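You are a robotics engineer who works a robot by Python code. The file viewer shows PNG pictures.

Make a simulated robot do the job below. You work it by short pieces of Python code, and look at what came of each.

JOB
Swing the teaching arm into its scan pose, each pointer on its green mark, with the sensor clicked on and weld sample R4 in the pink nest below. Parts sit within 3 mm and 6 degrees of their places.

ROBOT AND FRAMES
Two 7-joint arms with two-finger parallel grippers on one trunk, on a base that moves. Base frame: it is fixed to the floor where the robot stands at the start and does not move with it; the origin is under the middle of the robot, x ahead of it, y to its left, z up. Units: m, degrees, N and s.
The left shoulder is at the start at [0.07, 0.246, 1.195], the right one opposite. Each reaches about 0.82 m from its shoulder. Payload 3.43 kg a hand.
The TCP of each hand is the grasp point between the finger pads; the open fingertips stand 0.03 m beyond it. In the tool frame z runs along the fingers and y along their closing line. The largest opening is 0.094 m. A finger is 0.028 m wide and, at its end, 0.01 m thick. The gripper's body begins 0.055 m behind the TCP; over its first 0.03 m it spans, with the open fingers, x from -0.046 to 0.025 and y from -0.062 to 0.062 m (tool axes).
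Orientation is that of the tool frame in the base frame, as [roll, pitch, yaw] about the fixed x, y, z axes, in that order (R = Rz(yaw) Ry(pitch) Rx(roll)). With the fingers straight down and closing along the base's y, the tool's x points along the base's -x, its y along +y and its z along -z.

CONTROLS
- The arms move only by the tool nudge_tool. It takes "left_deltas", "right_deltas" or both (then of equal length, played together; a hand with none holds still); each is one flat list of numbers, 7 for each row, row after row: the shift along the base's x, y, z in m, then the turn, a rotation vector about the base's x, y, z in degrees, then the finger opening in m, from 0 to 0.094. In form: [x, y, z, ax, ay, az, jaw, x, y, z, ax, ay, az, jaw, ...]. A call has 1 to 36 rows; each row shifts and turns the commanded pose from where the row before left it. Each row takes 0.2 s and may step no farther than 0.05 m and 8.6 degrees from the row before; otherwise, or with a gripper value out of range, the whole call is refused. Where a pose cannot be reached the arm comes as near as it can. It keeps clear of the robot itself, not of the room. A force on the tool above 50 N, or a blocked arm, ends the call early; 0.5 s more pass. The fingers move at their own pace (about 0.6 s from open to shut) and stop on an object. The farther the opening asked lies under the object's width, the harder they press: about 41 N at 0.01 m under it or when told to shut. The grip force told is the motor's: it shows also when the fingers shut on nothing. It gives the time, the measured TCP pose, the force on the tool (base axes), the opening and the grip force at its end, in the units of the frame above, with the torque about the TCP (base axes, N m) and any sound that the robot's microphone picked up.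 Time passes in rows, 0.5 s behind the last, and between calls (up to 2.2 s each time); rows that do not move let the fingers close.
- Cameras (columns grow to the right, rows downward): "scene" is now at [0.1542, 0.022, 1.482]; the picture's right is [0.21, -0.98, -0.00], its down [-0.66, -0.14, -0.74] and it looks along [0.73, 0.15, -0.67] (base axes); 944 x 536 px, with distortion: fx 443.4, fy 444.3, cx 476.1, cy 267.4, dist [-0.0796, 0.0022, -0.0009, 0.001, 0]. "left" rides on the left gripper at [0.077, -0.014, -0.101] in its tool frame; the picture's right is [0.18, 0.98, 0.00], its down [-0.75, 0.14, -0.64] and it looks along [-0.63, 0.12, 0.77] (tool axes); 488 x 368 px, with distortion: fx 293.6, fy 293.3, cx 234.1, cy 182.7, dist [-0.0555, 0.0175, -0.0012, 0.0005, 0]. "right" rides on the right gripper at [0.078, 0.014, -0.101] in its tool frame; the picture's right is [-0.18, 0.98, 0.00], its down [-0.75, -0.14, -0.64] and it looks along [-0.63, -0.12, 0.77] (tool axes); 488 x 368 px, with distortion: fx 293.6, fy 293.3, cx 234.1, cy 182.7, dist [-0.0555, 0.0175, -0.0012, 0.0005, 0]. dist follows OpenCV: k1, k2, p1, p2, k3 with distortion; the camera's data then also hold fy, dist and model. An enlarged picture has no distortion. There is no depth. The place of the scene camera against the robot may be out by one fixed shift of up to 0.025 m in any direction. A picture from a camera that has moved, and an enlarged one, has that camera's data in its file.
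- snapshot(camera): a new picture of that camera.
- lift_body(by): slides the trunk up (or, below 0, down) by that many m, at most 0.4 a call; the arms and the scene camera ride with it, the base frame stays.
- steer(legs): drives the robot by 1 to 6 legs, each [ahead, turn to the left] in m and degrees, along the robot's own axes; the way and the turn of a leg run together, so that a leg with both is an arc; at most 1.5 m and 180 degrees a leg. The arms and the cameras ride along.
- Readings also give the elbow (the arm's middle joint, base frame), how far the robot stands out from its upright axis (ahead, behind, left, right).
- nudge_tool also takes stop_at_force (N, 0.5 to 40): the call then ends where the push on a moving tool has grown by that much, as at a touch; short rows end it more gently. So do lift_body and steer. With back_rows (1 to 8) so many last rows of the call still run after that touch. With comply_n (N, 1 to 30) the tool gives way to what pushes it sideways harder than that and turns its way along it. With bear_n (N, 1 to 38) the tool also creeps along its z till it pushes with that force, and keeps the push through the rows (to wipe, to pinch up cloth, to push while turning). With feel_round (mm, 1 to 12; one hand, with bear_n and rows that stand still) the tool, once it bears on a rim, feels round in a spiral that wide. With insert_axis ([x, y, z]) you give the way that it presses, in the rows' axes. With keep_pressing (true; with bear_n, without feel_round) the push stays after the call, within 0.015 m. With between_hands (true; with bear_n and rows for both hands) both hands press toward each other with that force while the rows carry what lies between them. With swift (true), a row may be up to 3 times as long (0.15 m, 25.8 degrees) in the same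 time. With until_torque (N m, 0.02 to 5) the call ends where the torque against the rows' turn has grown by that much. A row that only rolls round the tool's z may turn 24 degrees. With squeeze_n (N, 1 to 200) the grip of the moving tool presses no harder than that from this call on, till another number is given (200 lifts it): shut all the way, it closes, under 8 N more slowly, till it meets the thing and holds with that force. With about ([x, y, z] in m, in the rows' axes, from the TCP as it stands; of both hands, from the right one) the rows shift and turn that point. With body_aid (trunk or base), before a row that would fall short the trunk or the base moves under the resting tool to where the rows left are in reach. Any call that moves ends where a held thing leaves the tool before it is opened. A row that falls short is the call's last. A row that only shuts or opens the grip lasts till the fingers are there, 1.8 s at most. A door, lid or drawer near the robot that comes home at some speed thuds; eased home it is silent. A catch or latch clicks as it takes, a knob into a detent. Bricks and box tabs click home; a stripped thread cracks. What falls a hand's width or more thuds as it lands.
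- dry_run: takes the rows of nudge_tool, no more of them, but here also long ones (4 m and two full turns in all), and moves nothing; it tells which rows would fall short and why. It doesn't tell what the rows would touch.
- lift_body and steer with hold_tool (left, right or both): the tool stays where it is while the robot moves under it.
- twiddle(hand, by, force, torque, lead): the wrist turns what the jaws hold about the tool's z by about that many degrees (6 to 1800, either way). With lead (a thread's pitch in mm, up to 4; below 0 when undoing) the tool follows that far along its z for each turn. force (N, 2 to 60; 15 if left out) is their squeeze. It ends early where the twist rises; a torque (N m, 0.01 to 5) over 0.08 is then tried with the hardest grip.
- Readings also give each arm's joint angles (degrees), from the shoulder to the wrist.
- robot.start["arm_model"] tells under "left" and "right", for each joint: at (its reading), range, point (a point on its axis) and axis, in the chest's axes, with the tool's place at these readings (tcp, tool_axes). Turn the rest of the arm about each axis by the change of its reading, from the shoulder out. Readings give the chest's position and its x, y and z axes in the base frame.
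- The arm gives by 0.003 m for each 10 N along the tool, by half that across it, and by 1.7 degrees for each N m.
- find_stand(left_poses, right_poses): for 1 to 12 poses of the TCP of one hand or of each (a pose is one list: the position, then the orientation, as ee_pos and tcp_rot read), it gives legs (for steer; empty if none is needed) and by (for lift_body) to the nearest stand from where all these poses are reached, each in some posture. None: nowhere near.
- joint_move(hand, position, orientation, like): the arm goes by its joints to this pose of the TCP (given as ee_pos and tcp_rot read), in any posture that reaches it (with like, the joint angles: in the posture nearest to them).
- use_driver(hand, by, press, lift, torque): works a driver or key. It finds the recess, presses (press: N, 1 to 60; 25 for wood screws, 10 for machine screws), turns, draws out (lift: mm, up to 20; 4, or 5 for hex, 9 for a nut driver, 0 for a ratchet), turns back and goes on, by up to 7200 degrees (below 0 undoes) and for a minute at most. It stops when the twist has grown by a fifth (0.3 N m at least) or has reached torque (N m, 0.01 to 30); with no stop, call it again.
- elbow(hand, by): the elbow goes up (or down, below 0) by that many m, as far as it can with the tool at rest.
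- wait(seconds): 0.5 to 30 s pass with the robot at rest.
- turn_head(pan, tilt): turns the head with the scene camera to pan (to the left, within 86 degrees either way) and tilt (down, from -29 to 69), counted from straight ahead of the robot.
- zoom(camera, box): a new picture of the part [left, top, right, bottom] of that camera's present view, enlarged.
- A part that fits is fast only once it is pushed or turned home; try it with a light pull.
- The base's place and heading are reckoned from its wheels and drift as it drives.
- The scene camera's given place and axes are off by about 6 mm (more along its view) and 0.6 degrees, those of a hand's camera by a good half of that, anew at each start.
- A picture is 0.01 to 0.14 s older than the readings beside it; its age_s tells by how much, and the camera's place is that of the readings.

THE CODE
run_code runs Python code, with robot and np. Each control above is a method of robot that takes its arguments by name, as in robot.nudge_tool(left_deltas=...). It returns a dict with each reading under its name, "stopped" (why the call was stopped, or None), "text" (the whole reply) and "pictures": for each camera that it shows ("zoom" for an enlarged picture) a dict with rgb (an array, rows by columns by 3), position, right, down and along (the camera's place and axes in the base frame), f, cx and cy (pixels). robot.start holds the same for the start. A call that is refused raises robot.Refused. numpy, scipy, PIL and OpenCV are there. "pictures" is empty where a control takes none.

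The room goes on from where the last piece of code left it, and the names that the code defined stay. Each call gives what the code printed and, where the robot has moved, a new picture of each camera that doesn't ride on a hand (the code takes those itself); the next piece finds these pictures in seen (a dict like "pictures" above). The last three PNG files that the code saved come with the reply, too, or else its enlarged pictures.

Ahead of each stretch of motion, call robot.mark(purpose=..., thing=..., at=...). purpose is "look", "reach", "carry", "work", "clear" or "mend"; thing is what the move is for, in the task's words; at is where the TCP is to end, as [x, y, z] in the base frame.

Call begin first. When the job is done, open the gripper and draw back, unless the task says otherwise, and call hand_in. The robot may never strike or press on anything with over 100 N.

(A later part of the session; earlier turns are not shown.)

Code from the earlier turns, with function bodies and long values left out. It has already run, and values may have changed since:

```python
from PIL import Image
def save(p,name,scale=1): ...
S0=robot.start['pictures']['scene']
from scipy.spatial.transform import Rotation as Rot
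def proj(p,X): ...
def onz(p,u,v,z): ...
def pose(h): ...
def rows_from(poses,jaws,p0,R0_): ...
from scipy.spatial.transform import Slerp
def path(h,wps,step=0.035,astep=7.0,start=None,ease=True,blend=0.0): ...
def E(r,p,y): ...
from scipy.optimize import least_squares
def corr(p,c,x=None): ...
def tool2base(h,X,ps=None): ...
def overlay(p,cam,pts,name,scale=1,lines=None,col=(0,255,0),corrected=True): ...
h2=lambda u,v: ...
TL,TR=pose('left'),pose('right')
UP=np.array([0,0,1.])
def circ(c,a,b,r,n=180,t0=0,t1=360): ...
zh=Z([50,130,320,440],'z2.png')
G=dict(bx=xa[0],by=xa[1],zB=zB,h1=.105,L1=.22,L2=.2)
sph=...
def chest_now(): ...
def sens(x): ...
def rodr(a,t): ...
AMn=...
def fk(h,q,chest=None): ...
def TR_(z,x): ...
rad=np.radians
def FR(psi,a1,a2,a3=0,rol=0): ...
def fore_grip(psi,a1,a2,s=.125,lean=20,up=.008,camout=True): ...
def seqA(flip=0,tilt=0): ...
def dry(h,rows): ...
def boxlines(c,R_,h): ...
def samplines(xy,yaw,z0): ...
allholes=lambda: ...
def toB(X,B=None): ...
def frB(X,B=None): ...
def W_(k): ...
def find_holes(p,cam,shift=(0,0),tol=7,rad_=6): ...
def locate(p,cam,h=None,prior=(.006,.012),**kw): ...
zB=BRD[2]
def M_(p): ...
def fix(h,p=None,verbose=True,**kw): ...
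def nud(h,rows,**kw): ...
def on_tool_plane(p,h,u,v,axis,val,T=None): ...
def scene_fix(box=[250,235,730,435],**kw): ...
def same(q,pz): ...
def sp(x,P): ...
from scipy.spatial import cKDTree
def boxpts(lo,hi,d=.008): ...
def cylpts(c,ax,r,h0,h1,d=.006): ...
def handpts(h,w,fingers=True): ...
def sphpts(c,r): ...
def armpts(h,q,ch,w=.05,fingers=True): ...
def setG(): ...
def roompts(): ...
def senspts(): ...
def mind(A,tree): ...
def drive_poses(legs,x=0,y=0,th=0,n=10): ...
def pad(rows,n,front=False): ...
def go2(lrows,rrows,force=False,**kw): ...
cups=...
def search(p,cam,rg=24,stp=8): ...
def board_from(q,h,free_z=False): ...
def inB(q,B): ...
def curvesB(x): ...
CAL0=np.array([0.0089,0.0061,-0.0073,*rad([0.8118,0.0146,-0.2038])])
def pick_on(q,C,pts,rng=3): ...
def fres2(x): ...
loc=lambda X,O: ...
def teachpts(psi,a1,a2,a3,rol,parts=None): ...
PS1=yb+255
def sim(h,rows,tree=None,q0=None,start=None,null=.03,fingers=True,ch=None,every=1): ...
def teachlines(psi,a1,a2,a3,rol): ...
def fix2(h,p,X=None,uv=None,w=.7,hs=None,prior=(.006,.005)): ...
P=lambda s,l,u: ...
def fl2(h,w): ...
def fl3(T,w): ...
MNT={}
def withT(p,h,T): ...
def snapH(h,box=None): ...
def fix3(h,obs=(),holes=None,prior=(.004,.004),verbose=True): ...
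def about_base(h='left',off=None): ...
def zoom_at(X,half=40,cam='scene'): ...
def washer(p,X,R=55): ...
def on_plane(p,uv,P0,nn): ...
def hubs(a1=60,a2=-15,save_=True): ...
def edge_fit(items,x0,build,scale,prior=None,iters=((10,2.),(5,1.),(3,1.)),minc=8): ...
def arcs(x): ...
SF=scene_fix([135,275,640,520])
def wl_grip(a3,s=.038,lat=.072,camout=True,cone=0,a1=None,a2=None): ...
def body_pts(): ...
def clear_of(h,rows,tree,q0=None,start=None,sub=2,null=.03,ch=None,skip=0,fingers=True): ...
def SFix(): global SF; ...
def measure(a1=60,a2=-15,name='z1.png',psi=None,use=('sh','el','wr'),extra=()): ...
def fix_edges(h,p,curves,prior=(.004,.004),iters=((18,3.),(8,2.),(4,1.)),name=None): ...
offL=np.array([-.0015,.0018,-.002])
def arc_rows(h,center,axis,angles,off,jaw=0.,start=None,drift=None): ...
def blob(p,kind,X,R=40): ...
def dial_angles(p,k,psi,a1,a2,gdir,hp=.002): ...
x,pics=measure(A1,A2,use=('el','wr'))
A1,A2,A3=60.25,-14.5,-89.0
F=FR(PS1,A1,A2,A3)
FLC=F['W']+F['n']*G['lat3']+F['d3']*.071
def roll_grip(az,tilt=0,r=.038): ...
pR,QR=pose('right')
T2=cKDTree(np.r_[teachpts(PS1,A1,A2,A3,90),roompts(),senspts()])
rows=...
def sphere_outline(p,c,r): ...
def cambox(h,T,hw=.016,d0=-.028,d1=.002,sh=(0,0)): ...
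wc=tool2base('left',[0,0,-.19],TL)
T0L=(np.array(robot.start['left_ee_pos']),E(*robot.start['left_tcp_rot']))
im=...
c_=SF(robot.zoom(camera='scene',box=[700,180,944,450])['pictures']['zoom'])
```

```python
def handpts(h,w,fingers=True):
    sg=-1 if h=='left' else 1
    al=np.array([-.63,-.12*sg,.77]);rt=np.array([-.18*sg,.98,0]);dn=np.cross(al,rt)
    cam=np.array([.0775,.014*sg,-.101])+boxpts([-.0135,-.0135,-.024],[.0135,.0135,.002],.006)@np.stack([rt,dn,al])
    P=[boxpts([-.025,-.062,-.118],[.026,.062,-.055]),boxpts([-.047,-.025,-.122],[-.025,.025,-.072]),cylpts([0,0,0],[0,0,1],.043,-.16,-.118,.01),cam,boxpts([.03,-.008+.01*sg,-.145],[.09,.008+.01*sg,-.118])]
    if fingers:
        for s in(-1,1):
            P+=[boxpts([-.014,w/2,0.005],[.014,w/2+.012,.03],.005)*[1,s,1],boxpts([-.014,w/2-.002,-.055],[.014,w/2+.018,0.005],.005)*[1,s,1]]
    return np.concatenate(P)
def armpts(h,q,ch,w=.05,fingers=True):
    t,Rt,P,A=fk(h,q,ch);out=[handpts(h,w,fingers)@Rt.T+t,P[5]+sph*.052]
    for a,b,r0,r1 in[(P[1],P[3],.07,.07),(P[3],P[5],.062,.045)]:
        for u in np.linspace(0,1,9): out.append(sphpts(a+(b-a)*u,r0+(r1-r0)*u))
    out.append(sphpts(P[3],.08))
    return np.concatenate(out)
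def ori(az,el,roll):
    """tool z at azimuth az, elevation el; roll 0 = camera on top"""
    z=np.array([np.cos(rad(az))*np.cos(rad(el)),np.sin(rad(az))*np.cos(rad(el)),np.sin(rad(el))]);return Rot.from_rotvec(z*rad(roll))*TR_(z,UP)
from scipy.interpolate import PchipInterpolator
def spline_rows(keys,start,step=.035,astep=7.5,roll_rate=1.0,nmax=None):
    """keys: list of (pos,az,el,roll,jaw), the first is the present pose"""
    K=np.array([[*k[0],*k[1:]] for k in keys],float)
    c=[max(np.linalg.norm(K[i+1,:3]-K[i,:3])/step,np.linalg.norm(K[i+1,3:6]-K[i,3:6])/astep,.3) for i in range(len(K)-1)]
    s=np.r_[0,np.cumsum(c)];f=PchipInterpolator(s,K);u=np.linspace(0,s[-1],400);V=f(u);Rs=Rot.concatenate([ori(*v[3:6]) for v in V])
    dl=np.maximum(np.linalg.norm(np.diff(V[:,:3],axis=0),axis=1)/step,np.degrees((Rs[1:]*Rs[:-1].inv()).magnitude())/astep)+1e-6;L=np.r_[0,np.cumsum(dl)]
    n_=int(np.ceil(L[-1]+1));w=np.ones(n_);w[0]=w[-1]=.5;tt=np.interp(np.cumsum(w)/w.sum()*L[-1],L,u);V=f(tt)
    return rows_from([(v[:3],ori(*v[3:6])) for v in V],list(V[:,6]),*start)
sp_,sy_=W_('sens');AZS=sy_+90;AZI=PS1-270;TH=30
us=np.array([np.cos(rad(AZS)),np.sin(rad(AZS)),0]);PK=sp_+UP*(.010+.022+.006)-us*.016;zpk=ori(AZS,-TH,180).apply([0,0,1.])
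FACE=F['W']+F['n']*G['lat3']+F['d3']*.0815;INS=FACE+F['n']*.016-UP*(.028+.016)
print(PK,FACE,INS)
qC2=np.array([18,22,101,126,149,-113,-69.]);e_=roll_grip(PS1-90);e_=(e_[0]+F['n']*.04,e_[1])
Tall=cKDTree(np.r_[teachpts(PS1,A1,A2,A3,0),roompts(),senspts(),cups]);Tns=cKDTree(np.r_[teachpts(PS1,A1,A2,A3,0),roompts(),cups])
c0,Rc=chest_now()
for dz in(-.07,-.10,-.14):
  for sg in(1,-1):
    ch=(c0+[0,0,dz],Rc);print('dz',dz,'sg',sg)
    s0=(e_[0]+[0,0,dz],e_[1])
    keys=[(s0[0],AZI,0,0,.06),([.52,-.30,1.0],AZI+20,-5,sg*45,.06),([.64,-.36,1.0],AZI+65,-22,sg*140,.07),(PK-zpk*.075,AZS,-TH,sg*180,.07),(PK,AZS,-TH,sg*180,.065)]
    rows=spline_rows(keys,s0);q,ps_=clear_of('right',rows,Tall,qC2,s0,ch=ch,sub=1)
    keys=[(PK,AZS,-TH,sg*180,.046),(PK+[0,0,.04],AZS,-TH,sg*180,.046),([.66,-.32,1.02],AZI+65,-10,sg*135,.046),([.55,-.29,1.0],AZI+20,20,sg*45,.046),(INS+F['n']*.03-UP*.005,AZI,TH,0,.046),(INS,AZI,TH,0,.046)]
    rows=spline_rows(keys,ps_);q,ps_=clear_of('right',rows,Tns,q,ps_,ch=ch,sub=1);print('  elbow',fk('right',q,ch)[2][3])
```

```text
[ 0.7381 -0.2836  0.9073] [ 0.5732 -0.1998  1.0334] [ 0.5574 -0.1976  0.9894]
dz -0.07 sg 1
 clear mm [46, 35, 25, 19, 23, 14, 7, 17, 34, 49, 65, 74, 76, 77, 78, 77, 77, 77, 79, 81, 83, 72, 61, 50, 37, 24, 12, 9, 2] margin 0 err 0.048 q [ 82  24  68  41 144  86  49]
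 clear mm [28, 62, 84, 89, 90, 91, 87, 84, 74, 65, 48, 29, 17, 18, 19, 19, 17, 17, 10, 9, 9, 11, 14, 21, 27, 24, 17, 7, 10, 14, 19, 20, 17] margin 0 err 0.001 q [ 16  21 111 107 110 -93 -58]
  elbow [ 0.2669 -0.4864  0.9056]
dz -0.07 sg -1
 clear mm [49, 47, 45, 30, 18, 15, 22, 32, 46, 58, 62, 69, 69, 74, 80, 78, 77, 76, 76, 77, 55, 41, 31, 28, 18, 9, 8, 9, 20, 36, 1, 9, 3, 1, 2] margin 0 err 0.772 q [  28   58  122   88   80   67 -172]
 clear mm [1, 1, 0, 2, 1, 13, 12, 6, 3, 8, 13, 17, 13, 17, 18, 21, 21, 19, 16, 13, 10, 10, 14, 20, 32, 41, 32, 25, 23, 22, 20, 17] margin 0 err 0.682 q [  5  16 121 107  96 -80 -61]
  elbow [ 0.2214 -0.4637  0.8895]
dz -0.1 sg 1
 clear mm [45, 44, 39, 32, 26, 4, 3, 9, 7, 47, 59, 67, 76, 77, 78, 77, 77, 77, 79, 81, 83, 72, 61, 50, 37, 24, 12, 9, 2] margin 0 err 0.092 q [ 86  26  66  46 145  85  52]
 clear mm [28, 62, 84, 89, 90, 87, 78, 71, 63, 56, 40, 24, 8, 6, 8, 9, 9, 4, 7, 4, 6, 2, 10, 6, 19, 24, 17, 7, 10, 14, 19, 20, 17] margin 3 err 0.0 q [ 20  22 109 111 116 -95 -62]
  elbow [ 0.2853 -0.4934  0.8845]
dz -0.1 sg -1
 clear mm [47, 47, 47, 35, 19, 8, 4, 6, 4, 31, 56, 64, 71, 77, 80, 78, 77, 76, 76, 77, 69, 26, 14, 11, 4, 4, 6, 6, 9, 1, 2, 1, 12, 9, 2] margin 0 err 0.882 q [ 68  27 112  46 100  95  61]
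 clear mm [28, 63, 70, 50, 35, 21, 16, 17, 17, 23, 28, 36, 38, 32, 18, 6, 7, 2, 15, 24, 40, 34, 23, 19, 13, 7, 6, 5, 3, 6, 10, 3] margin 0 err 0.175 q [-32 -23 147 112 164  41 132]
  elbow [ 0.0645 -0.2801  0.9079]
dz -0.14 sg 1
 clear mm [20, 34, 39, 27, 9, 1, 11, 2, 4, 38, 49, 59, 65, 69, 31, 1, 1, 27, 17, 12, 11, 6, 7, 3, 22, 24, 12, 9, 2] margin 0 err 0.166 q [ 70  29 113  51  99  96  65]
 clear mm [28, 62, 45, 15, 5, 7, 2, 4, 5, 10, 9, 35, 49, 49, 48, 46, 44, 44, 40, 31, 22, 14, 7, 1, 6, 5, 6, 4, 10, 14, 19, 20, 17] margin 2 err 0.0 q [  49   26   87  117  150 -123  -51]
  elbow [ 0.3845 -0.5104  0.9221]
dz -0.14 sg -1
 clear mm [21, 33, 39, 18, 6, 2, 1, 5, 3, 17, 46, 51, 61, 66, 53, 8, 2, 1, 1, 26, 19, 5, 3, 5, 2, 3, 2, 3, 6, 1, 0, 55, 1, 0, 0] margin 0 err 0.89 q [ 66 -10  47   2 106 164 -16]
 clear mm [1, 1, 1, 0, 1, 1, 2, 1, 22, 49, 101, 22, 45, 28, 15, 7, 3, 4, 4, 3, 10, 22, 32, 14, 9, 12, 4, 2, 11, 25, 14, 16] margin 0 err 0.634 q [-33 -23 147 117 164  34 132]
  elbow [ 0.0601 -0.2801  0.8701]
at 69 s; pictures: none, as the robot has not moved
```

```python
def sub1(w,u,v):
    u=u-w*(w@u);v=v-w*(w@v);return np.arctan2(w@np.cross(u,v),u@v)
def sub2(w1,w2,u,v):
    d=w1@w2;al=(d*(w2@u)-w1@v)/(d*d-1);be=(d*(w1@v)-w2@u)/(d*d-1);cr=np.cross(w1,w2);g2=(u@u-al*al-be*be-2*al*be*d)/(cr@cr)
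    if g2<0: return []
    return [(sub1(w1,z,v),sub1(w2,u,z)) for z in(al*w1+be*w2+s*np.sqrt(g2)*cr for s in(1,-1))]
def ik_all(h,p,R_,ch,q3s=np.arange(-30,146,5.)):
    m=AMn[h];c,Rc=ch;p=Rc.T@(p-c);Rm=Rc.T@R_.as_matrix();a=m['a'];S=m['p'][1];W0=m['p'][5];Rd=Rm@m['T'].T;Wd=p+Rd@(W0-m['tcp']);D=np.linalg.norm(Wd-S)
    q4s=np.linspace(15,144,130);dd=[np.linalg.norm(m['p'][3]+rodr(a[3],rad(q-m['at'][3]))@(W0-m['p'][3])-S) for q in q4s[::8].tolist()+[144]]
    if D>dd[0] or D<dd[-1]: return []
    q4=np.interp(-D,-np.array(dd),q4s[::8].tolist()+[144]);R4=rodr(a[3],rad(q4-m['at'][3]));w=m['p'][3]+R4@(W0-m['p'][3])-S;w*=D/np.linalg.norm(w);out=[]
    wrap=lambda x:(x+180)%360-180
    for q3 in q3s:
        R3=rodr(a[2],rad(q3-m['at'][2]))
        for t1,t2 in sub2(a[0],a[1],R3@w,Wd-S):
            q12=wrap(m['at'][:2]+np.degrees([t1,t2]))
            if (q12<m['rg'][:2,0]).any() or (q12>m['rg'][:2,1]).any(): continue
            Rw=(rodr(a[0],t1)@rodr(a[1],t2)@R3@R4).T@Rd
            for t5,t6 in sub2(a[4],a[5],a[6],Rw@a[6]):
                R7=(rodr(a[4],t5)@rodr(a[5],t6)).T@Rw;u=np.cross(a[6],[1,0,0.]);t7=sub1(a[6],u,R7@u)
                q=np.r_[q12,q3,q4,wrap(m['at'][4:]+np.degrees([t5,t6,t7]))]
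                if (q>=m['rg'][:,0]).all() and (q<=m['rg'][:,1]).all(): out.append(q)
    return out
def marg(h,q): rg=AMn[h]['rg'];return np.minimum(q-rg[:,0],rg[:,1]-q).min()
for dx,dz in[(0,-.06),(.05,0),(.03,-.04),(0,0)]:
    ch=(c0+[dx,0,dz],Rc);print('dx',dx,'dz',dz)
    for nm,P_,T in[('pick',(PK,ori(AZS,-TH,180)),Tns),('ins',(INS,ori(AZI,TH,0)),Tns)]:
        S_=ik_all('right',*P_,ch,np.arange(-30,146,15.))
        for q in sorted(S_,key=lambda q:(q[5]>0,q[2])): print('  ',nm,q.round().astype(int),'m',round(marg('right',q)),'elb',fk('right',q,ch)[2][3].round(2),mind(armpts('right',q,ch,.046),T)[0])
```

```text
0.47 -0.41  1.17] 0.011
   pick [ 94   3   0  39  89 -98 -96] m 26 elb [ 0.47 -0.43  1.17] 0.011
   pick [ 93   9  15  39  71 -93 -95] m 32 elb [ 0.47 -0.45  1.17] 0.011
   pick [ 91  14  30  39  54 -89 -92] m 37 elb [ 0.46 -0.47  1.16] 0.011
   pick [ 87  18  45  39  37 -87 -89] m 37 elb [ 0.46 -0.48  1.15] 0.011
   pick [ 83  22  60  39  22 -87 -84] m 37 elb [ 0.45 -0.49  1.13] 0.011
   pick [ 78  23  75  39   8 -88 -79] m 37 elb [ 0.45 -0.5   1.12] 0.011
   pick [ 73  24  90  39  -5 -90 -75] m 37 elb [ 0.44 -0.5   1.1 ] 0.011
   pick [ 68  23 105  39 -18 -93 -70] m 37 elb [ 0.44 -0.5   1.08] 0.011
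   pick [ 63  22 120  39 -30 -98 -65] m 27 elb [ 0.43 -0.49  1.07] 0.011
   pick [  58   18  135   39  -41 -103  -61] m 12 elb [ 0.43 -0.48  1.05] 0.011
   pick [  91   -7  -30   39 -126  111   16] m 16 elb [ 0.47 -0.39  1.16] 0.011
   pick [  93   -2  -15   39 -138  104   20] m 21 elb [ 0.47 -0.41  1.17] 0.011
   pick [  94    3    0   39 -151   98   24] m 13 elb [ 0.47 -0.43  1.17] 0.011
   pick [ 83  22  60  39 152  87  45] m 12 elb [ 0.45 -0.49  1.13] 0.011
   pick [ 78  23  75  39 137  88  49] m 27 elb [ 0.45 -0.5   1.12] 0.011
   pick [ 73  24  90  39 122  90  52] m 37 elb [ 0.44 -0.5   1.1 ] 0.011
   pick [ 68  23 105  39 106  93  54] m 37 elb [ 0.44 -0.5   1.08] 0.011
   pick [ 63  22 120  39  91  98  55] m 27 elb [ 0.43 -0.49  1.07] 0.011
   pick [ 58  18 135  39  74 103  54] m 12 elb [ 0.43 -0.48  1.05] 0.011
   ins [  52   22   75  105  161 -137  -30] m 3 elb [ 0.39 -0.49  1.  ] 0.017
   ins [  37   24   90  105  136 -117  -45] m 28 elb [ 0.34 -0.5   0.96] 0.017
   ins [  22   22  105  105  117 -100  -54] m 39 elb [ 0.29 -0.49  0.93] 0.017
   ins [  6  16 120 105  97 -82 -59] m 27 elb [ 0.23 -0.47  0.9 ] 0.017
   ins [ -9   5 135 105  71 -64 -57] m 12 elb [ 0.16 -0.41  0.89] 0.017
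   ins [  52   22   75  105 -123  137   47] m 27 elb [ 0.39 -0.49  1.  ] 0.017
   ins [  37   24   90  105 -122  117   56] m 39 elb [ 0.34 -0.5   0.96] 0.017
   ins [  22   22  105  105 -125  100   64] m 39 elb [ 0.29 -0.49  0.93] 0.017
   ins [   6   16  120  105 -131   82   74] m 27 elb [ 0.23 -0.47  0.9 ] 0.017
   ins [  -9    5  135  105 -143   64   88] m 12 elb [ 0.16 -0.41  0.89] 0.017
dx 0.05 dz 0
   pick [  91  -12  -30   54  127 -107 -108] m 11 elb [ 0.52 -0.37  1.22] 0.011
   pick [  94   -4  -15   54  107  -98 -111] m 19 elb [ 0.52 -0.4   1.23] 0.011
   pick [  95    4    0   54   87  -89 -112] m 27 elb [ 0.52 -0.43  1.24] 0.011
   pick [  94   12   15   54   68  -81 -111] m 35 elb [ 0.52 -0.46  1.23] 0.011
   pick [  91   19   30   54   49  -76 -106] m 42 elb [ 0.51 -0.49  1.22] 0.011
   pick [  86   25   45   54   31  -74 -101] m 48 elb [ 0.5  -0.51  1.2 ] 0.011
   pick [ 80  29  60  54  16 -73 -94] m 52 elb [ 0.49 -0.53  1.18] 0.011
   pick [ 73  32  75  54   1 -75 -87] m 52 elb [ 0.48 -0.54  1.16] 0.011
   pick [ 66  32  90  54 -11 -78 -81] m 52 elb [ 0.47 -0.54  1.14] 0.011
   pick [ 58  32 105  54 -23 -82 -75] m 42 elb [ 0.46 -0.54  1.11] 0.011
   pick [ 52  29 120  54 -34 -88 -69] m 27 elb [ 0.45 -0.53  1.09] 0.011
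   pick [ 46  25 135  54 -44 -95 -64] m 12 elb [ 0.44 -0.51  1.07] 0.011
   pick [  91  -12  -30   54 -122  107    4] m 11 elb [ 0.52 -0.37  1.22] 0.011
   pick [  94   -4  -15   54 -132   98    9] m 19 elb [ 0.52 -0.4   1.23] 0.011
   pick [  95    4    0   54 -145   89   15] m 19 elb [ 0.52 -0.43  1.24] 0.011
   pick [  94   12   15   54 -159   81   23] m 5 elb [ 0.52 -0.46  1.23] 0.011
   pick [ 80  29  60  54 155  73  45] m 9 elb [ 0.49 -0.53  1.18] 0.011
   pick [ 73  32  75  54 139  75  51] m 25 elb [ 0.48 -0.54  1.16] 0.011
   pick [ 66  32  90  54 124  78  55] m 40 elb [ 0.47 -0.54  1.14] 0.011
   pick [ 58  32 105  54 110  82  58] m 42 elb [ 0.46 -0.54  1.11] 0.011
   pick [ 52  29 120  54  94  88  59] m 27 elb [ 0.45 -0.53  1.09] 0.011
   pick [ 46  25 135  54  78  95  59] m 12 elb [ 0.44 -0.51  1.07] 0.011
   ins [  39   21   75   99  152 -140  -26] m 12 elb [ 0.4  -0.49  1.02] 0.017
   ins [  25   23   90   99  128 -120  -39] m 36 elb [ 0.35 -0.49  0.99] 0.017
   ins [  11   21  105   99  107 -104  -46] m 42 elb [ 0.29 -0.49  0.97] 0.017
   ins [ -3  15 120  99  87 -88 -48] m 27 elb [ 0.23 -0.46  0.96] 0.017
   ins [-17   5 135  99  63 -73 -43] m 12 elb [ 0.17 -0.41  0.96] 0.017
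   ins [  39   21   75   99 -136  140   46] m 24 elb [ 0.4  -0.49  1.02] 0.017
   ins [  25   23   90   99 -134  120   59] m 30 elb [ 0.35 -0.49  0.99] 0.017
   ins [  11   21  105   99 -137  104   69] m 27 elb [ 0.29 -0.49  0.97] 0.017
   ins [  -3   15  120   99 -144   88   81] m 20 elb [ 0.23 -0.46  0.96] 0.017
   ins [ -17    5  135   99 -158   73   96] m 6 elb [ 0.17 -0.41  0.96] 0.017
dx 0.03 dz -0.04
   pick [  94  -11  -30   52  126 -109 -102] m 12 elb [ 0.5  -0.37  1.2 ] 0.011
   pick [  97   -4  -15   52  107 -100 -105] m 19 elb [ 0.5  -0.4   1.21] 0.011
   pick [  98    4    0   52   87  -92 -106] m 27 elb [ 0.5  -0.43  1.21] 0.011
   pick [  97   12   15   52   68  -85 -105] m 35 elb [ 0.5  -0.46  1.21] 0.011
   pick [  94   19   30   52   50  -80 -101] m 42 elb [ 0.49 -0.49  1.2 ] 0.011
   pick [ 90  24  45  52  32 -78 -95] m 47 elb [ 0.48 -0.51  1.18] 0.011
   pick [ 84  28  60  52  17 -77 -89] m 50 elb [ 0.47 -0.52  1.16] 0.011
   pick [ 77  31  75  52   3 -79 -83] m 50 elb [ 0.46 -0.53  1.14] 0.011
   pick [ 70  31  90  52 -10 -82 -77] m 50 elb [ 0.46 -0.54  1.11] 0.011
   pick [ 63  31 105  52 -21 -86 -71] m 42 elb [ 0.45 -0.53  1.09] 0.011
   pick [ 56  28 120  52 -32 -91 -65] m 27 elb [ 0.44 -0.52  1.07] 0.011
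   pick [ 51  24 135  52 -43 -98 -60] m 12 elb [ 0.43 -0.51  1.05] 0.011
   pick [  94  -11  -30   52 -124  109    8] m 12 elb [ 0.5  -0.37  1.2 ] 0.011
   pick [  97   -4  -15   52 -135  100   13] m 19 elb [ 0.5  -0.4   1.21] 0.011
   pick [  98    4    0   52 -147   92   19] m 17 elb [ 0.5  -0.43  1.21] 0.011
   pick [  97   12   15   52 -161   85   26] m 3 elb [ 0.5  -0.46  1.21] 0.011
   pick [ 84  28  60  52 153  77  47] m 11 elb [ 0.47 -0.52  1.16] 0.011
   pick [ 77  31  75  52 138  79  53] m 26 elb [ 0.46 -0.53  1.14] 0.011
   pick [ 70  31  90  52 124  82  57] m 40 elb [ 0.46 -0.54  1.11] 0.011
   pick [ 63  31 105  52 109  86  59] m 42 elb [ 0.45 -0.53  1.09] 0.011
   pick [ 56  28 120  52  93  91  61] m 27 elb [ 0.44 -0.52  1.07] 0.011
   pick [ 51  24 135  52  77  98  60] m 12 elb [ 0.43 -0.51  1.05] 0.011
   ins [  46   22   75  105  156 -139  -30] m 8 elb [ 0.4  -0.49  1.  ] 0.017
   ins [  31   24   90  105  132 -118  -44] m 32 elb [ 0.35 -0.5   0.96] 0.017
   ins [  16   22  105  105  112 -101  -52] m 39 elb [ 0.29 -0.49  0.94] 0.017
   ins [  1  16 120 105  91 -84 -55] m 27 elb [ 0.23 -0.47  0.92] 0.017
   ins [-14   5 135 105  66 -67 -52] m 12 elb [ 0.16 -0.41  0.92] 0.017
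   ins [  46   22   75  105 -130  139   44] m 25 elb [ 0.4  -0.49  1.  ] 0.017
   ins [  31   24   90  105 -128  118   56] m 36 elb [ 0.35 -0.5   0.96] 0.017
   ins [  16   22  105  105 -131  101   65] m 33 elb [ 0.29 -0.49  0.94] 0.017
   ins [   1   16  120  105 -137   84   76] m 27 elb [ 0.23 -0.47  0.92] 0.017
   ins [ -14    5  135  105 -151   67   92] m 12 elb [ 0.16 -0.41  0.92] 0.017
dx 0 dz 0
   ins [  45   19   75   94  156 -136  -24] m 8 elb [ 0.37 -0.48  1.04] 0.017
   ins [  32   21   90   94  133 -118  -37] m 31 elb [ 0.33 -0.49  1.  ] 0.017
   ins [  18   19  105   94  113 -102  -44] m 42 elb [ 0.27 -0.48  0.98] 0.017
   ins [  5  14 120  94  93 -87 -47] m 27 elb [ 0.22 -0.46  0.96] 0.017
   ins [ -8   5 135  94  69 -72 -45] m 12 elb [ 0.16 -0.41  0.95] 0.017
   ins [  58   14   60   94 -132  162   38] m 2 elb [ 0.42 -0.46  1.08] 0.017
   ins [  45   19   75   94 -125  136   55] m 28 elb [ 0.37 -0.48  1.04] 0.017
   ins [  32   21   90   94 -126  118   64] m 38 elb [ 0.33 -0.49  1.  ] 0.017
   ins [  18   19  105   94 -131  102   73] m 33 elb [ 0.27 -0.48  0.98] 0.017
   ins [   5   14  120   94 -138   87   82] m 26 elb [ 0.22 -0.46  0.96] 0.017
   ins [  -8    5  135   94 -151   72   95] m 12 elb [ 0.16 -0.41  0.95] 0.017
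at 69 s; pictures: none, as the robot has not moved
```

```python
def to_aer(Q,roll_hint=0):
    z=Q.apply([0,0,1.]);az=np.degrees(np.arctan2(z[1],z[0]));el=np.degrees(np.arcsin(z[2]));r=np.degrees((Q*ori(az,el,0).inv()).as_rotvec()@z);return az,el,(r-roll_hint+180)%360-180+roll_hint
HG=dict(s=.11,lean=14.5,up=0.0,camout=True)
hp_,hq_=fore_grip(PS1,A1,A2,**HG);print(hp_,hq_.as_euler('xyz',degrees=True))
p,Q=pose('left');zt=Q.apply([0,0,1.]);mid=Slerp([0,1],Rot.concatenate([Q,hq_]))
wl=[(p-zt*.033,Q,.055),(p-zt*.04+[0,.05,.04],mid(.2),.055),(hp_+[-.075,0,.09],mid(.65),.055),(hp_+[0,0,.115],hq_,.055)]
lr=[0,0,0,0,0,0,.052]+path('left',wl,step=.035,astep=7.5,start=(p,Q,.055))
Tall90=cKDTree(np.r_[teachpts(PS1,A1,A2,A3,90),roompts(),senspts(),cups])
clear_of('left',lr,Tall90);print(dry('left',lr))
g,gq_=roll_grip(PS1,0);z_=gq_.apply([0,0,1.]);pR,QR=pose('right')
for via in[None,[.56,-.42,1.07],[.58,-.45,1.07]]:
    midR=Slerp([0,1],Rot.concatenate([QR,gq_]))
    wr=([(np.array(via),midR(.45),.06)] if via else [])+[(g-z_*.08,gq_,.06),(g-z_*.035,gq_,.06)];rr=path('right',wr,astep=7.5)
    clear_of('right',rr,Tall90);n_=max(len(lr),len(rr))//7
    print(robot.dry_run(left_deltas=pad(lr,n_),right_deltas=pad(rr,n_,True))['text'])
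```

```text
[ 0.6176 -0.1163  1.1374] [-180.        0.      -97.5742]
 clear mm [8, 8, 9, 8, 8, 9, 9, 9, 18, 31, 42, 48, 55, 60, 61, 61, 63, 63, 63, 65] margin 7 err 0.0 q [106  19 103  79  46 142 -89]
every row is in reach
 clear mm [178, 187, 199, 191, 176, 161, 147, 134, 121, 109, 98, 87, 77, 65, 35, 20] margin 2 err 0.0 q [ 93  61  52 109  44 -53  53]
every row is in reach
 clear mm [179, 190, 198, 187, 171, 156, 143, 130, 119, 107, 97, 86, 76, 65, 35, 20] margin 2 err 0.0 q [ 91  62  55 109  41 -52  54]
every row is in reach
 clear mm [178, 188, 200, 191, 184, 178, 169, 155, 139, 124, 109, 94, 80, 65, 35, 20] margin 2 err 0.0 q [ 91  62  54 109  42 -52  54]
every row is in reach
at 69 s; pictures: scene
```

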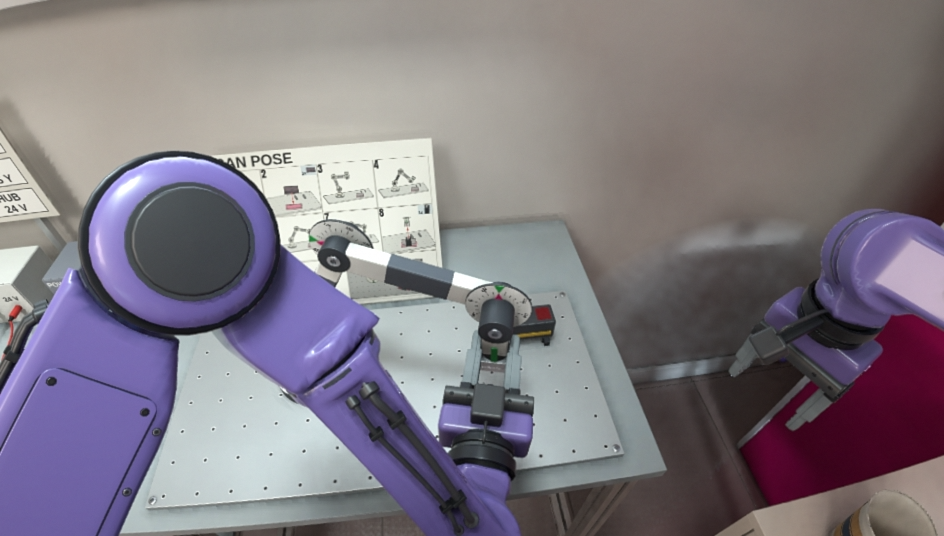

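```python
wl[0]=(p-zt*.034+[0,0,.003],Q,.055)
lr=[0,0,0,0,0,0,.054]+path('left',wl,step=.035,astep=7.5,start=(p,Q,.055))
rr=path('right',[(g-z_*.08,gq_,.06),(g-z_*.035,gq_,.06)],astep=7.5);n_=max(len(lr),len(rr))//7
robot.mark(purpose='reach',thing='teaching arm flange',at=list(g))
r=go2(lr,pad(rr,n_,True));print(g-z_*.035)
SFix();x,pics=measure(A1,A2,use=('el','wr'));print(dial_angles(pics['wr'],2,x[0],x[1],x[2],90))
zr3=snapH('right');overlay(zr3,'none',allholes(),'z2.png',2,teachlines(x[0],x[1],x[2],A3,90))
```

```text
stopped: None t 74.2
left pos [0.6165, -0.118, 1.2517] rot [-179.8, 0.3, -98.1] F [0.4, -0.8, 0.5] T [0.03, 0.01, 0.01] w 0.0552 g 0.0 q [103.7, 19.1, 104.9, 79.7, 42.2, 144.7, -91.3] elb [0.4542, 0.1497, 1.318]
right pos [0.564, -0.274, 1.0441] rot [131.1, -89.8, 131.4] F [-0.7, 0.3, 0.1] T [0.03, 0.03, 0.01] w 0.0598 g 0.1 q [94.6, 61.2, 50.6, 108.8, 44.4, -53.3, 52.8] elb [0.3394, -0.6501, 1.2387]
[ 0.5636 -0.2719  1.0439]
scene fix n 64 rms 0.06 [ 0.0014 -0.0017  0.0021] [-0.   -0.01  0.  ]
psi -0.21 a1 60.24 a2 -14.43 rel -74.68 med res 0.44
[(np.float64(90.56), np.float64(0.028), np.float64(0.0403)), (np.float64(90.81), np.float64(0.0191), np.float64(0.0293))]
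at 74 s; pictures: scene, z1.png, z2.png
```

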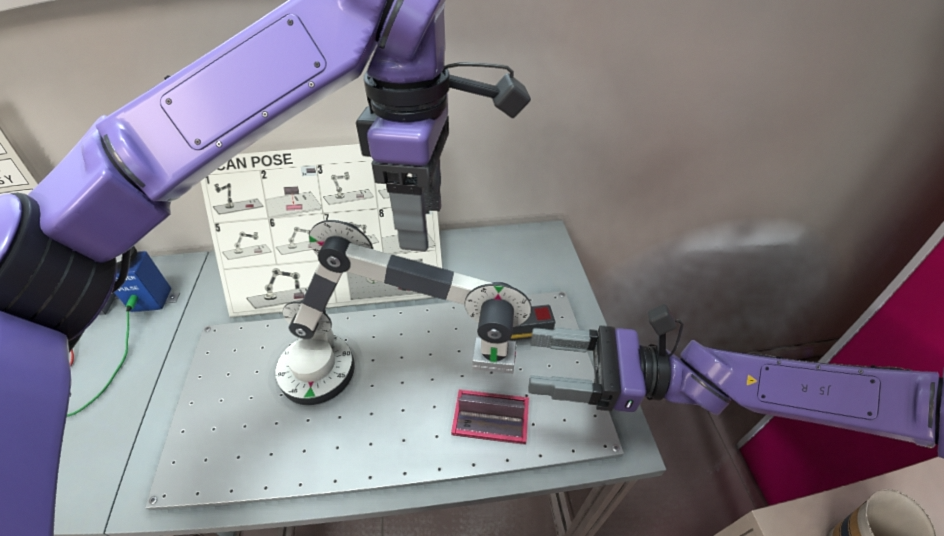

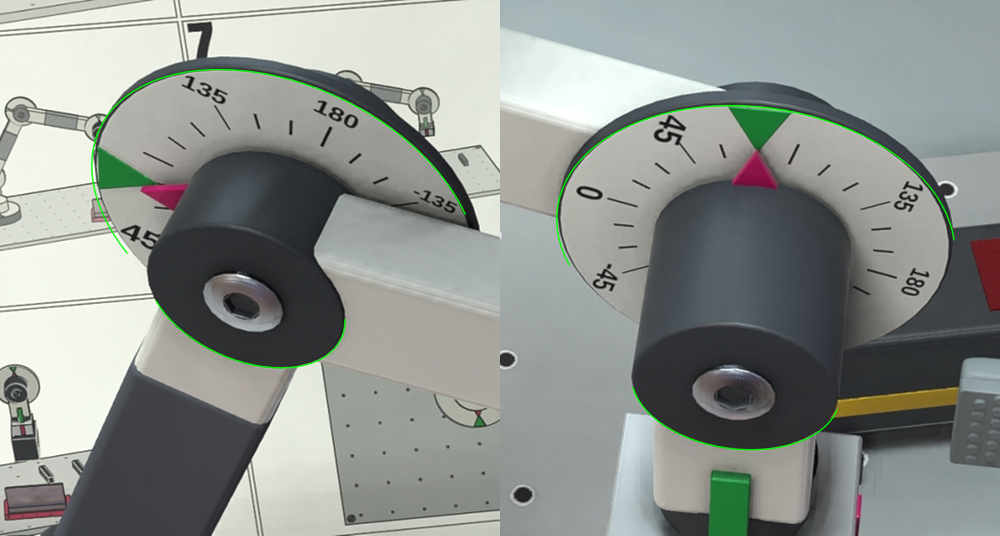

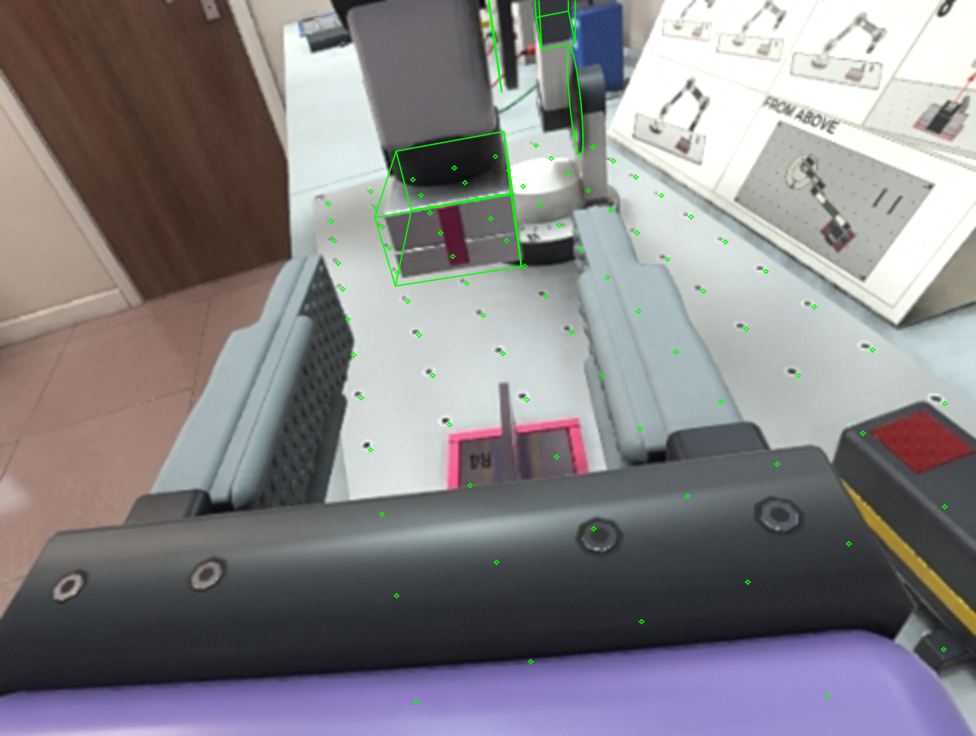

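```python
zr4=snapH('right',[150,0,350,180]);save(zr4,'z1.png',2)
zfl=zoom_at(FLC,40);save(zfl,'z2.png')
Tt=fix3('right',holes=zr3,prior=(.004,.006))
overlay(withT(zr4,'right',Tt),'none',allholes(),'z3.png',2,teachlines(x[0],x[1],x[2],-89.2,90))
```

```text
fix3 right n 18 rms 0.24 true-read [ 0.001  -0.0027 -0.0009] [-0.14 -0.16 -0.22]
at 74 s; pictures: z1.png, z2.png, z3.png
```

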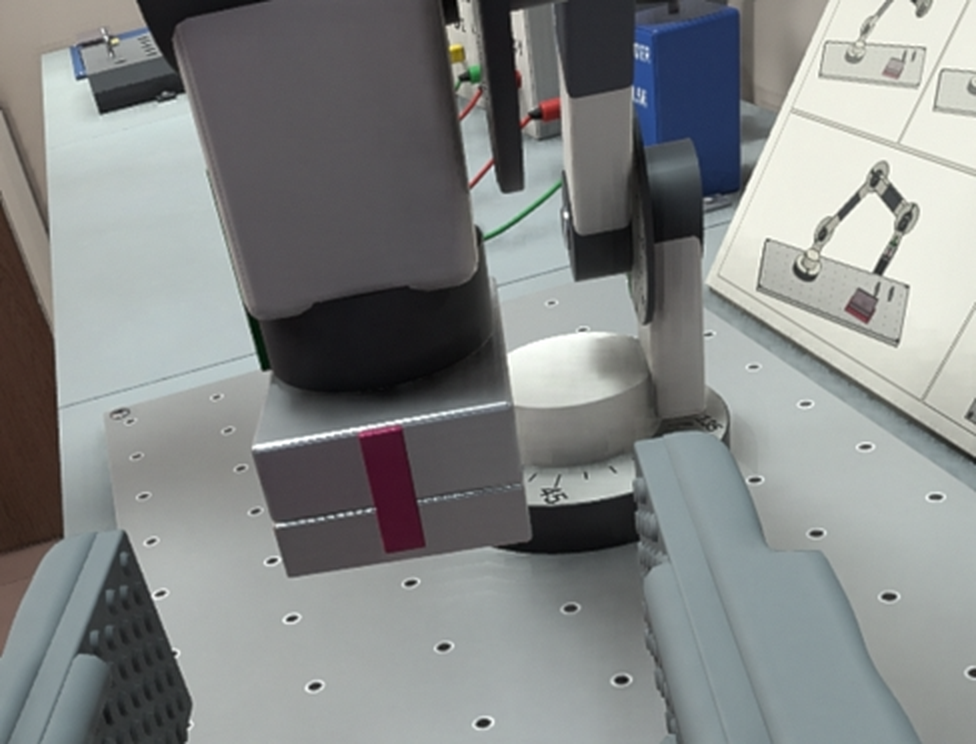

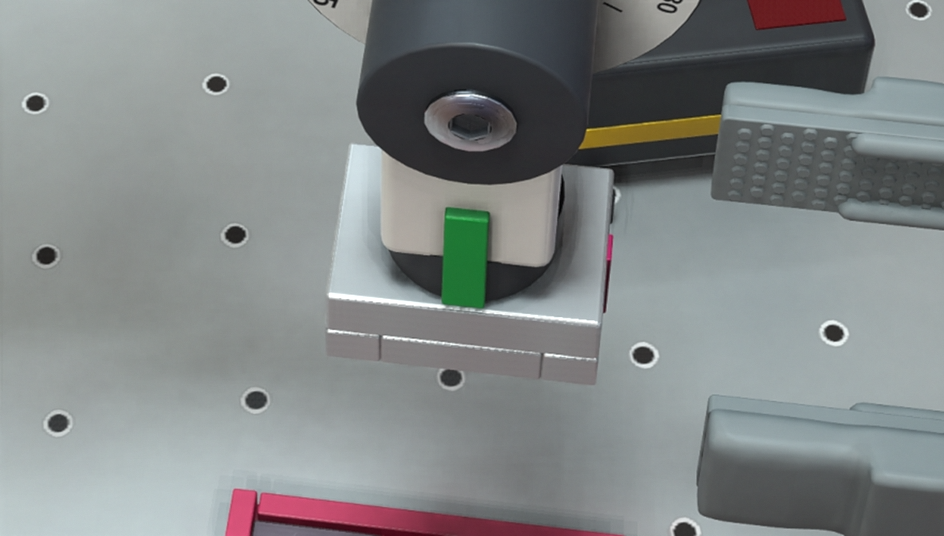

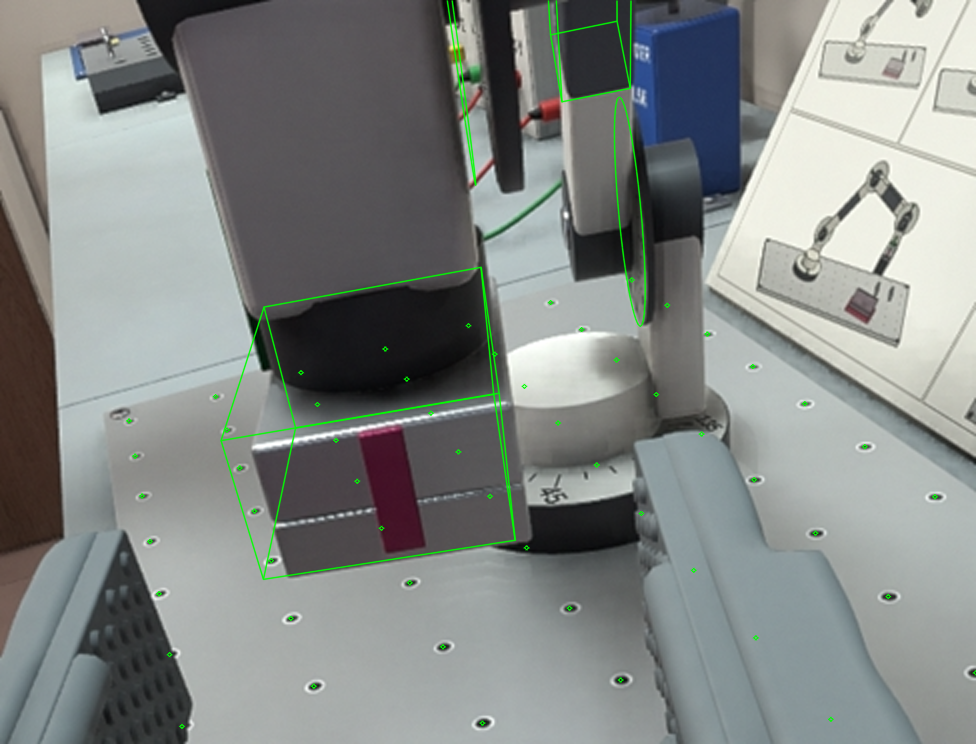

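```python
qr=withT(zr4,'right',Tt);R0f=np.stack([F['e'],F['n'],UP],1)  # e outward, n front, up  (left-handed order is fine for plain offsets)
def blk(x,S): 
    return np.array([x[:3]+Rot.from_rotvec(x[3:6]).apply(R0f@(np.array(s)*x[6:9])) for s in S])
Sr=[(1,1,1),(1,-1,1),(1,1,-1),(1,-1,-1),(-1,-1,1)];ur=[h2(252,446),h2(513,402),h2(288,576),h2(531,540),h2(494,277)]
Ss=[(-1,-1,1),(1,-1,1),(-1,1,1),(1,1,1),(-1,1,-1),(1,1,-1)];us_=[(350,144),(614,169),(327,294),(602,323),(325,357),(596,384)]
s=least_squares(lambda x:np.r_[(proj(qr,blk(x,Sr))-ur).ravel(),(proj(zfl,blk(x,Ss))-us_).ravel()],[*FLC,0,0,0,.025,.018,.0105],x_scale=.01)
print(s.x[:3],(s.x[:3]-FLC)@R0f,np.degrees(s.x[3:6])@R0f,s.x[6:],s.fun.round(1));BLK=s.x
print('tool rel block',(Tt[0]-BLK[:3])@R0f)
xx=np.r_[x[0]+.55,x[1:]]
print(dial_angles(zoom_at(F['W'],45),2,x[0],x[1],x[2],90))
zb1=zoom_at(np.array([G['bx'],G['by'],zB+.022]),45)
for kind,rr_,hh in(('green',.054,.022),('red',.04,.024)):
    O=np.array([G['bx'],G['by'],zB+hh]);b=blob(zb1,kind,O+F['n']*rr_);Y=np.array([onz(zb1,*uv,O[2])-O for uv in b[::3]]);print(kind,(np.degrees(np.arctan2(Y[:,1],Y[:,0])).mean()+90-PS1).round(2))
```

```text
[ 0.5749 -0.1987  1.0429] [-0.0011 -0.0015 -0.001 ] [-0.9165  0.5279  0.3516] [0.0258 0.0176 0.0103] [-0.3 -0.3  0.1  1.1 -0.4  0.4 -0.7  0.8 -0.4 -0.4 -0.9 -0.9 -0.8 -0.2
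 -1.   0.8  0.1 -0.   2.1 -1.1  0.1 -0. ]
tool rel block [ 0.0786 -0.0005  0.0004]
[(np.float64(90.57), np.float64(0.0279), np.float64(0.0402)), (np.float64(90.98), np.float64(0.0191), np.float64(0.0292))]
green -337.01
red -344.91
at 74 s; pictures: 244_zoom.png, 246_zoom.png
```

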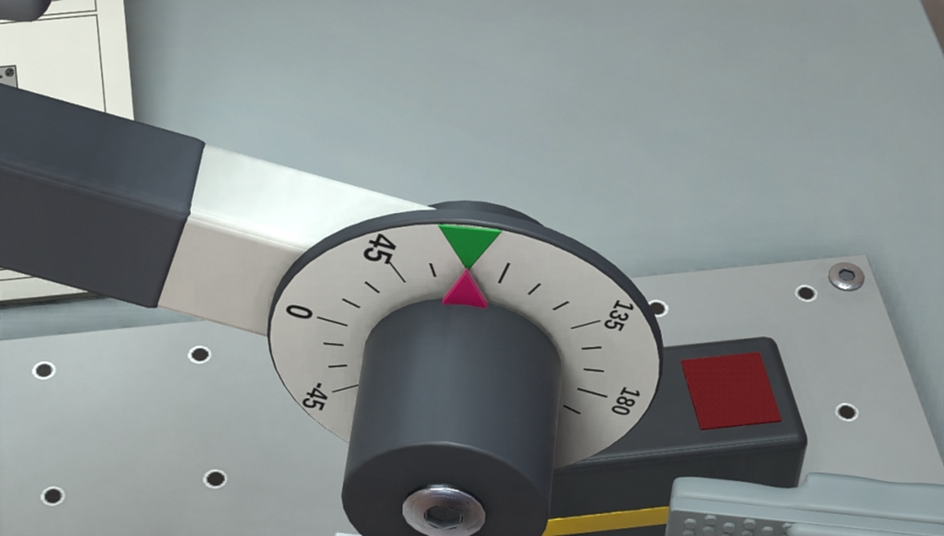

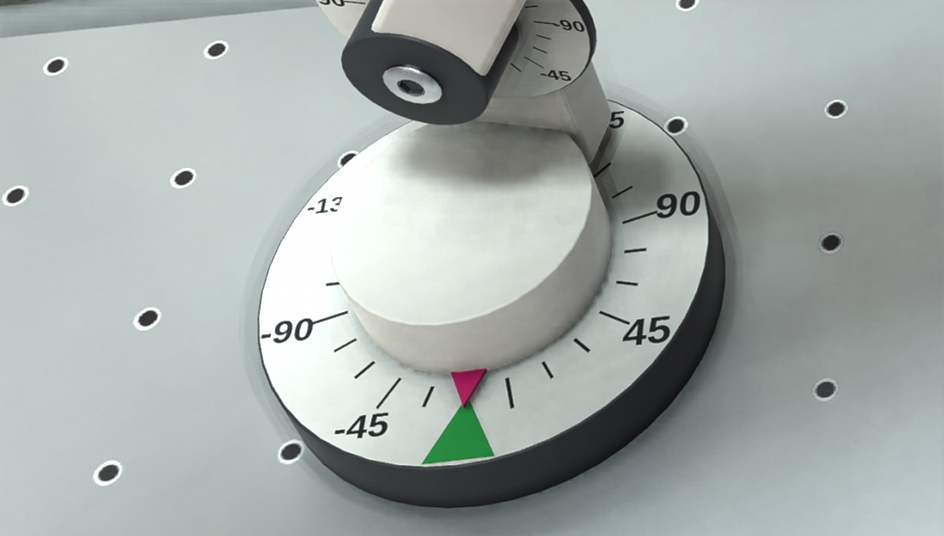

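```python
def fl4(T,w):
    Ls=[]
    for s in(-1,1):
        for o in(0,.0105): Ls.append(tool2base('left',np.array([[.0135,s*(w/2+o),0.005],[.0135,s*(w/2+o),.03],[-.0135,s*(w/2+o),.03],[-.0135,s*(w/2+o),0.005]]),T))
    return Ls
zf=zoom_at(pose('right')[0]+[0,.02,0],45)
im=overlay(zf,'none',None,None,1.5,fl4(pose('right'),.0598),col=(0,255,0));q_=dict(zf);
im2=overlay(zf,'none',None,None,1.5,fl4(Tt,.0598),col=(255,0,0));m=(im2[...,0].astype(int)-im2[...,1])>(zf['rgb'][...,0].astype(int)-zf['rgb'][...,1]).max()*0+120;im[m]=im2[m];Image.fromarray(im).save('z1.png')
```

```text
at 74 s; pictures: z1.png
```

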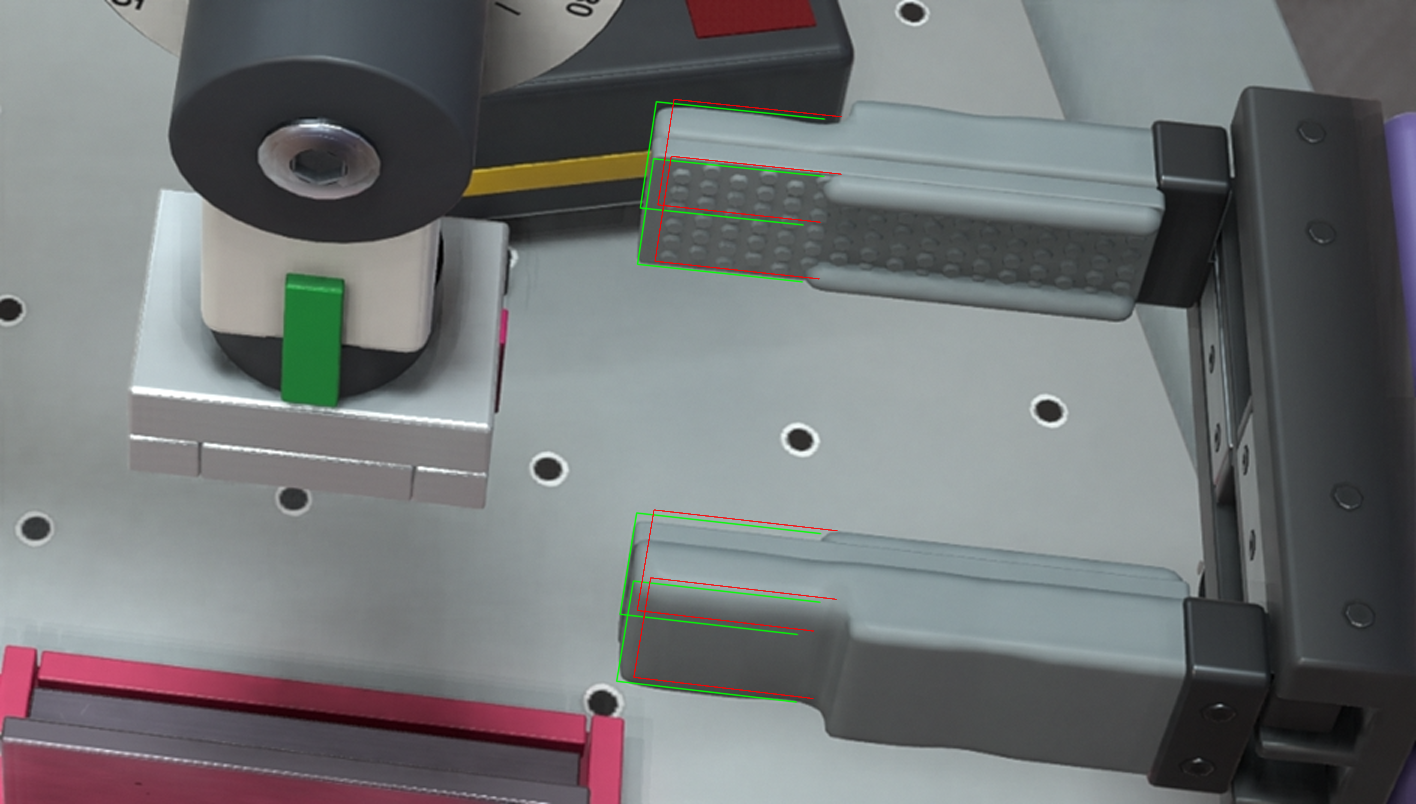

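```python
MNT['right']=(MNT['right'][0]+np.array([-.0005,0,-.0022]),MNT['right'][1])
FLC=BLK[:3].copy();g,gq_=roll_grip(PS1+.3,0,.036)
rows=path('right',[(g,gq_,.054)],step=.016)+[0,0,0,0,0,0,.05,0,0,0,0,0,0,0]
r=nud('right',rows);print(g,(pose('right')[0]-FLC)@R0f,np.degrees((pose('right')[1]*gq_.inv()).as_rotvec()))
ang=-np.array([2,4]+[6.5]*12+[4,3]);print(ang.sum())
rowsC2=arc_rows('right',FLC,UP,ang,np.zeros(3));print(dry('right',rowsC2))
sim('right',rowsC2,cKDTree(np.r_[teachpts(PS1,A1,A2,A3,90,['flange','wlink']),roompts()]),every=3)
SFix();save(zoom_at(FLC,45),'z1.png')
```

```text
stopped: None t 76.4
right pos [0.5694, -0.2343, 1.0433] rot [148.9, -89.8, 113.9] F [-0.3, 0.5, 0.6] T [0.0, -0.01, 0.02] w 0.0358 g 40.9 q [91.0, 55.6, 55.3, 108.2, 46.9, -47.9, 48.8] elb [0.3613, -0.6367, 1.2273]
[ 0.5703 -0.2344  1.0429] [0.036  0.0007 0.0004] [-0.1829 -0.0809  0.0742]
-91.0
every row is in reach
0 [ 0.568 -0.234  1.043] err 0.0 [ 90  57  56 110  48 -46  46] m 34 (0.019, array([ 0.585, -0.206,  1.057]))
3 [ 0.558 -0.231  1.043] err 0.0 [ 73  65  72 123  71 -27   7] m 21 (0.021, array([ 0.582, -0.209,  1.057]))
6 [ 0.548 -0.223  1.043] err 0.0 [ 54  64  86 132 128 -38 -52] m 12 (0.023, array([ 0.578, -0.211,  1.057]))
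9 [ 0.542 -0.213  1.043] err 0.0 [ 45  52  89 135 151 -71 -64] m 9 (0.026, array([ 0.574, -0.211,  1.057]))
12 [ 0.539 -0.201  1.043] err 0.0 [ 29  35 100 130 155 -96 -69] m 9 (0.029, array([ 0.57 , -0.21 ,  1.057]))
15 [ 0.539 -0.193  1.043] err 0.0 [  20   21  106  122  151 -107  -71] m 13 (0.03, array([ 0.569, -0.197,  1.057]))
scene fix n 63 rms 0.07 [ 0.0014 -0.0017  0.0023] [-0.01 -0.02  0.01]
at 76 s; pictures: scene, z1.png
```

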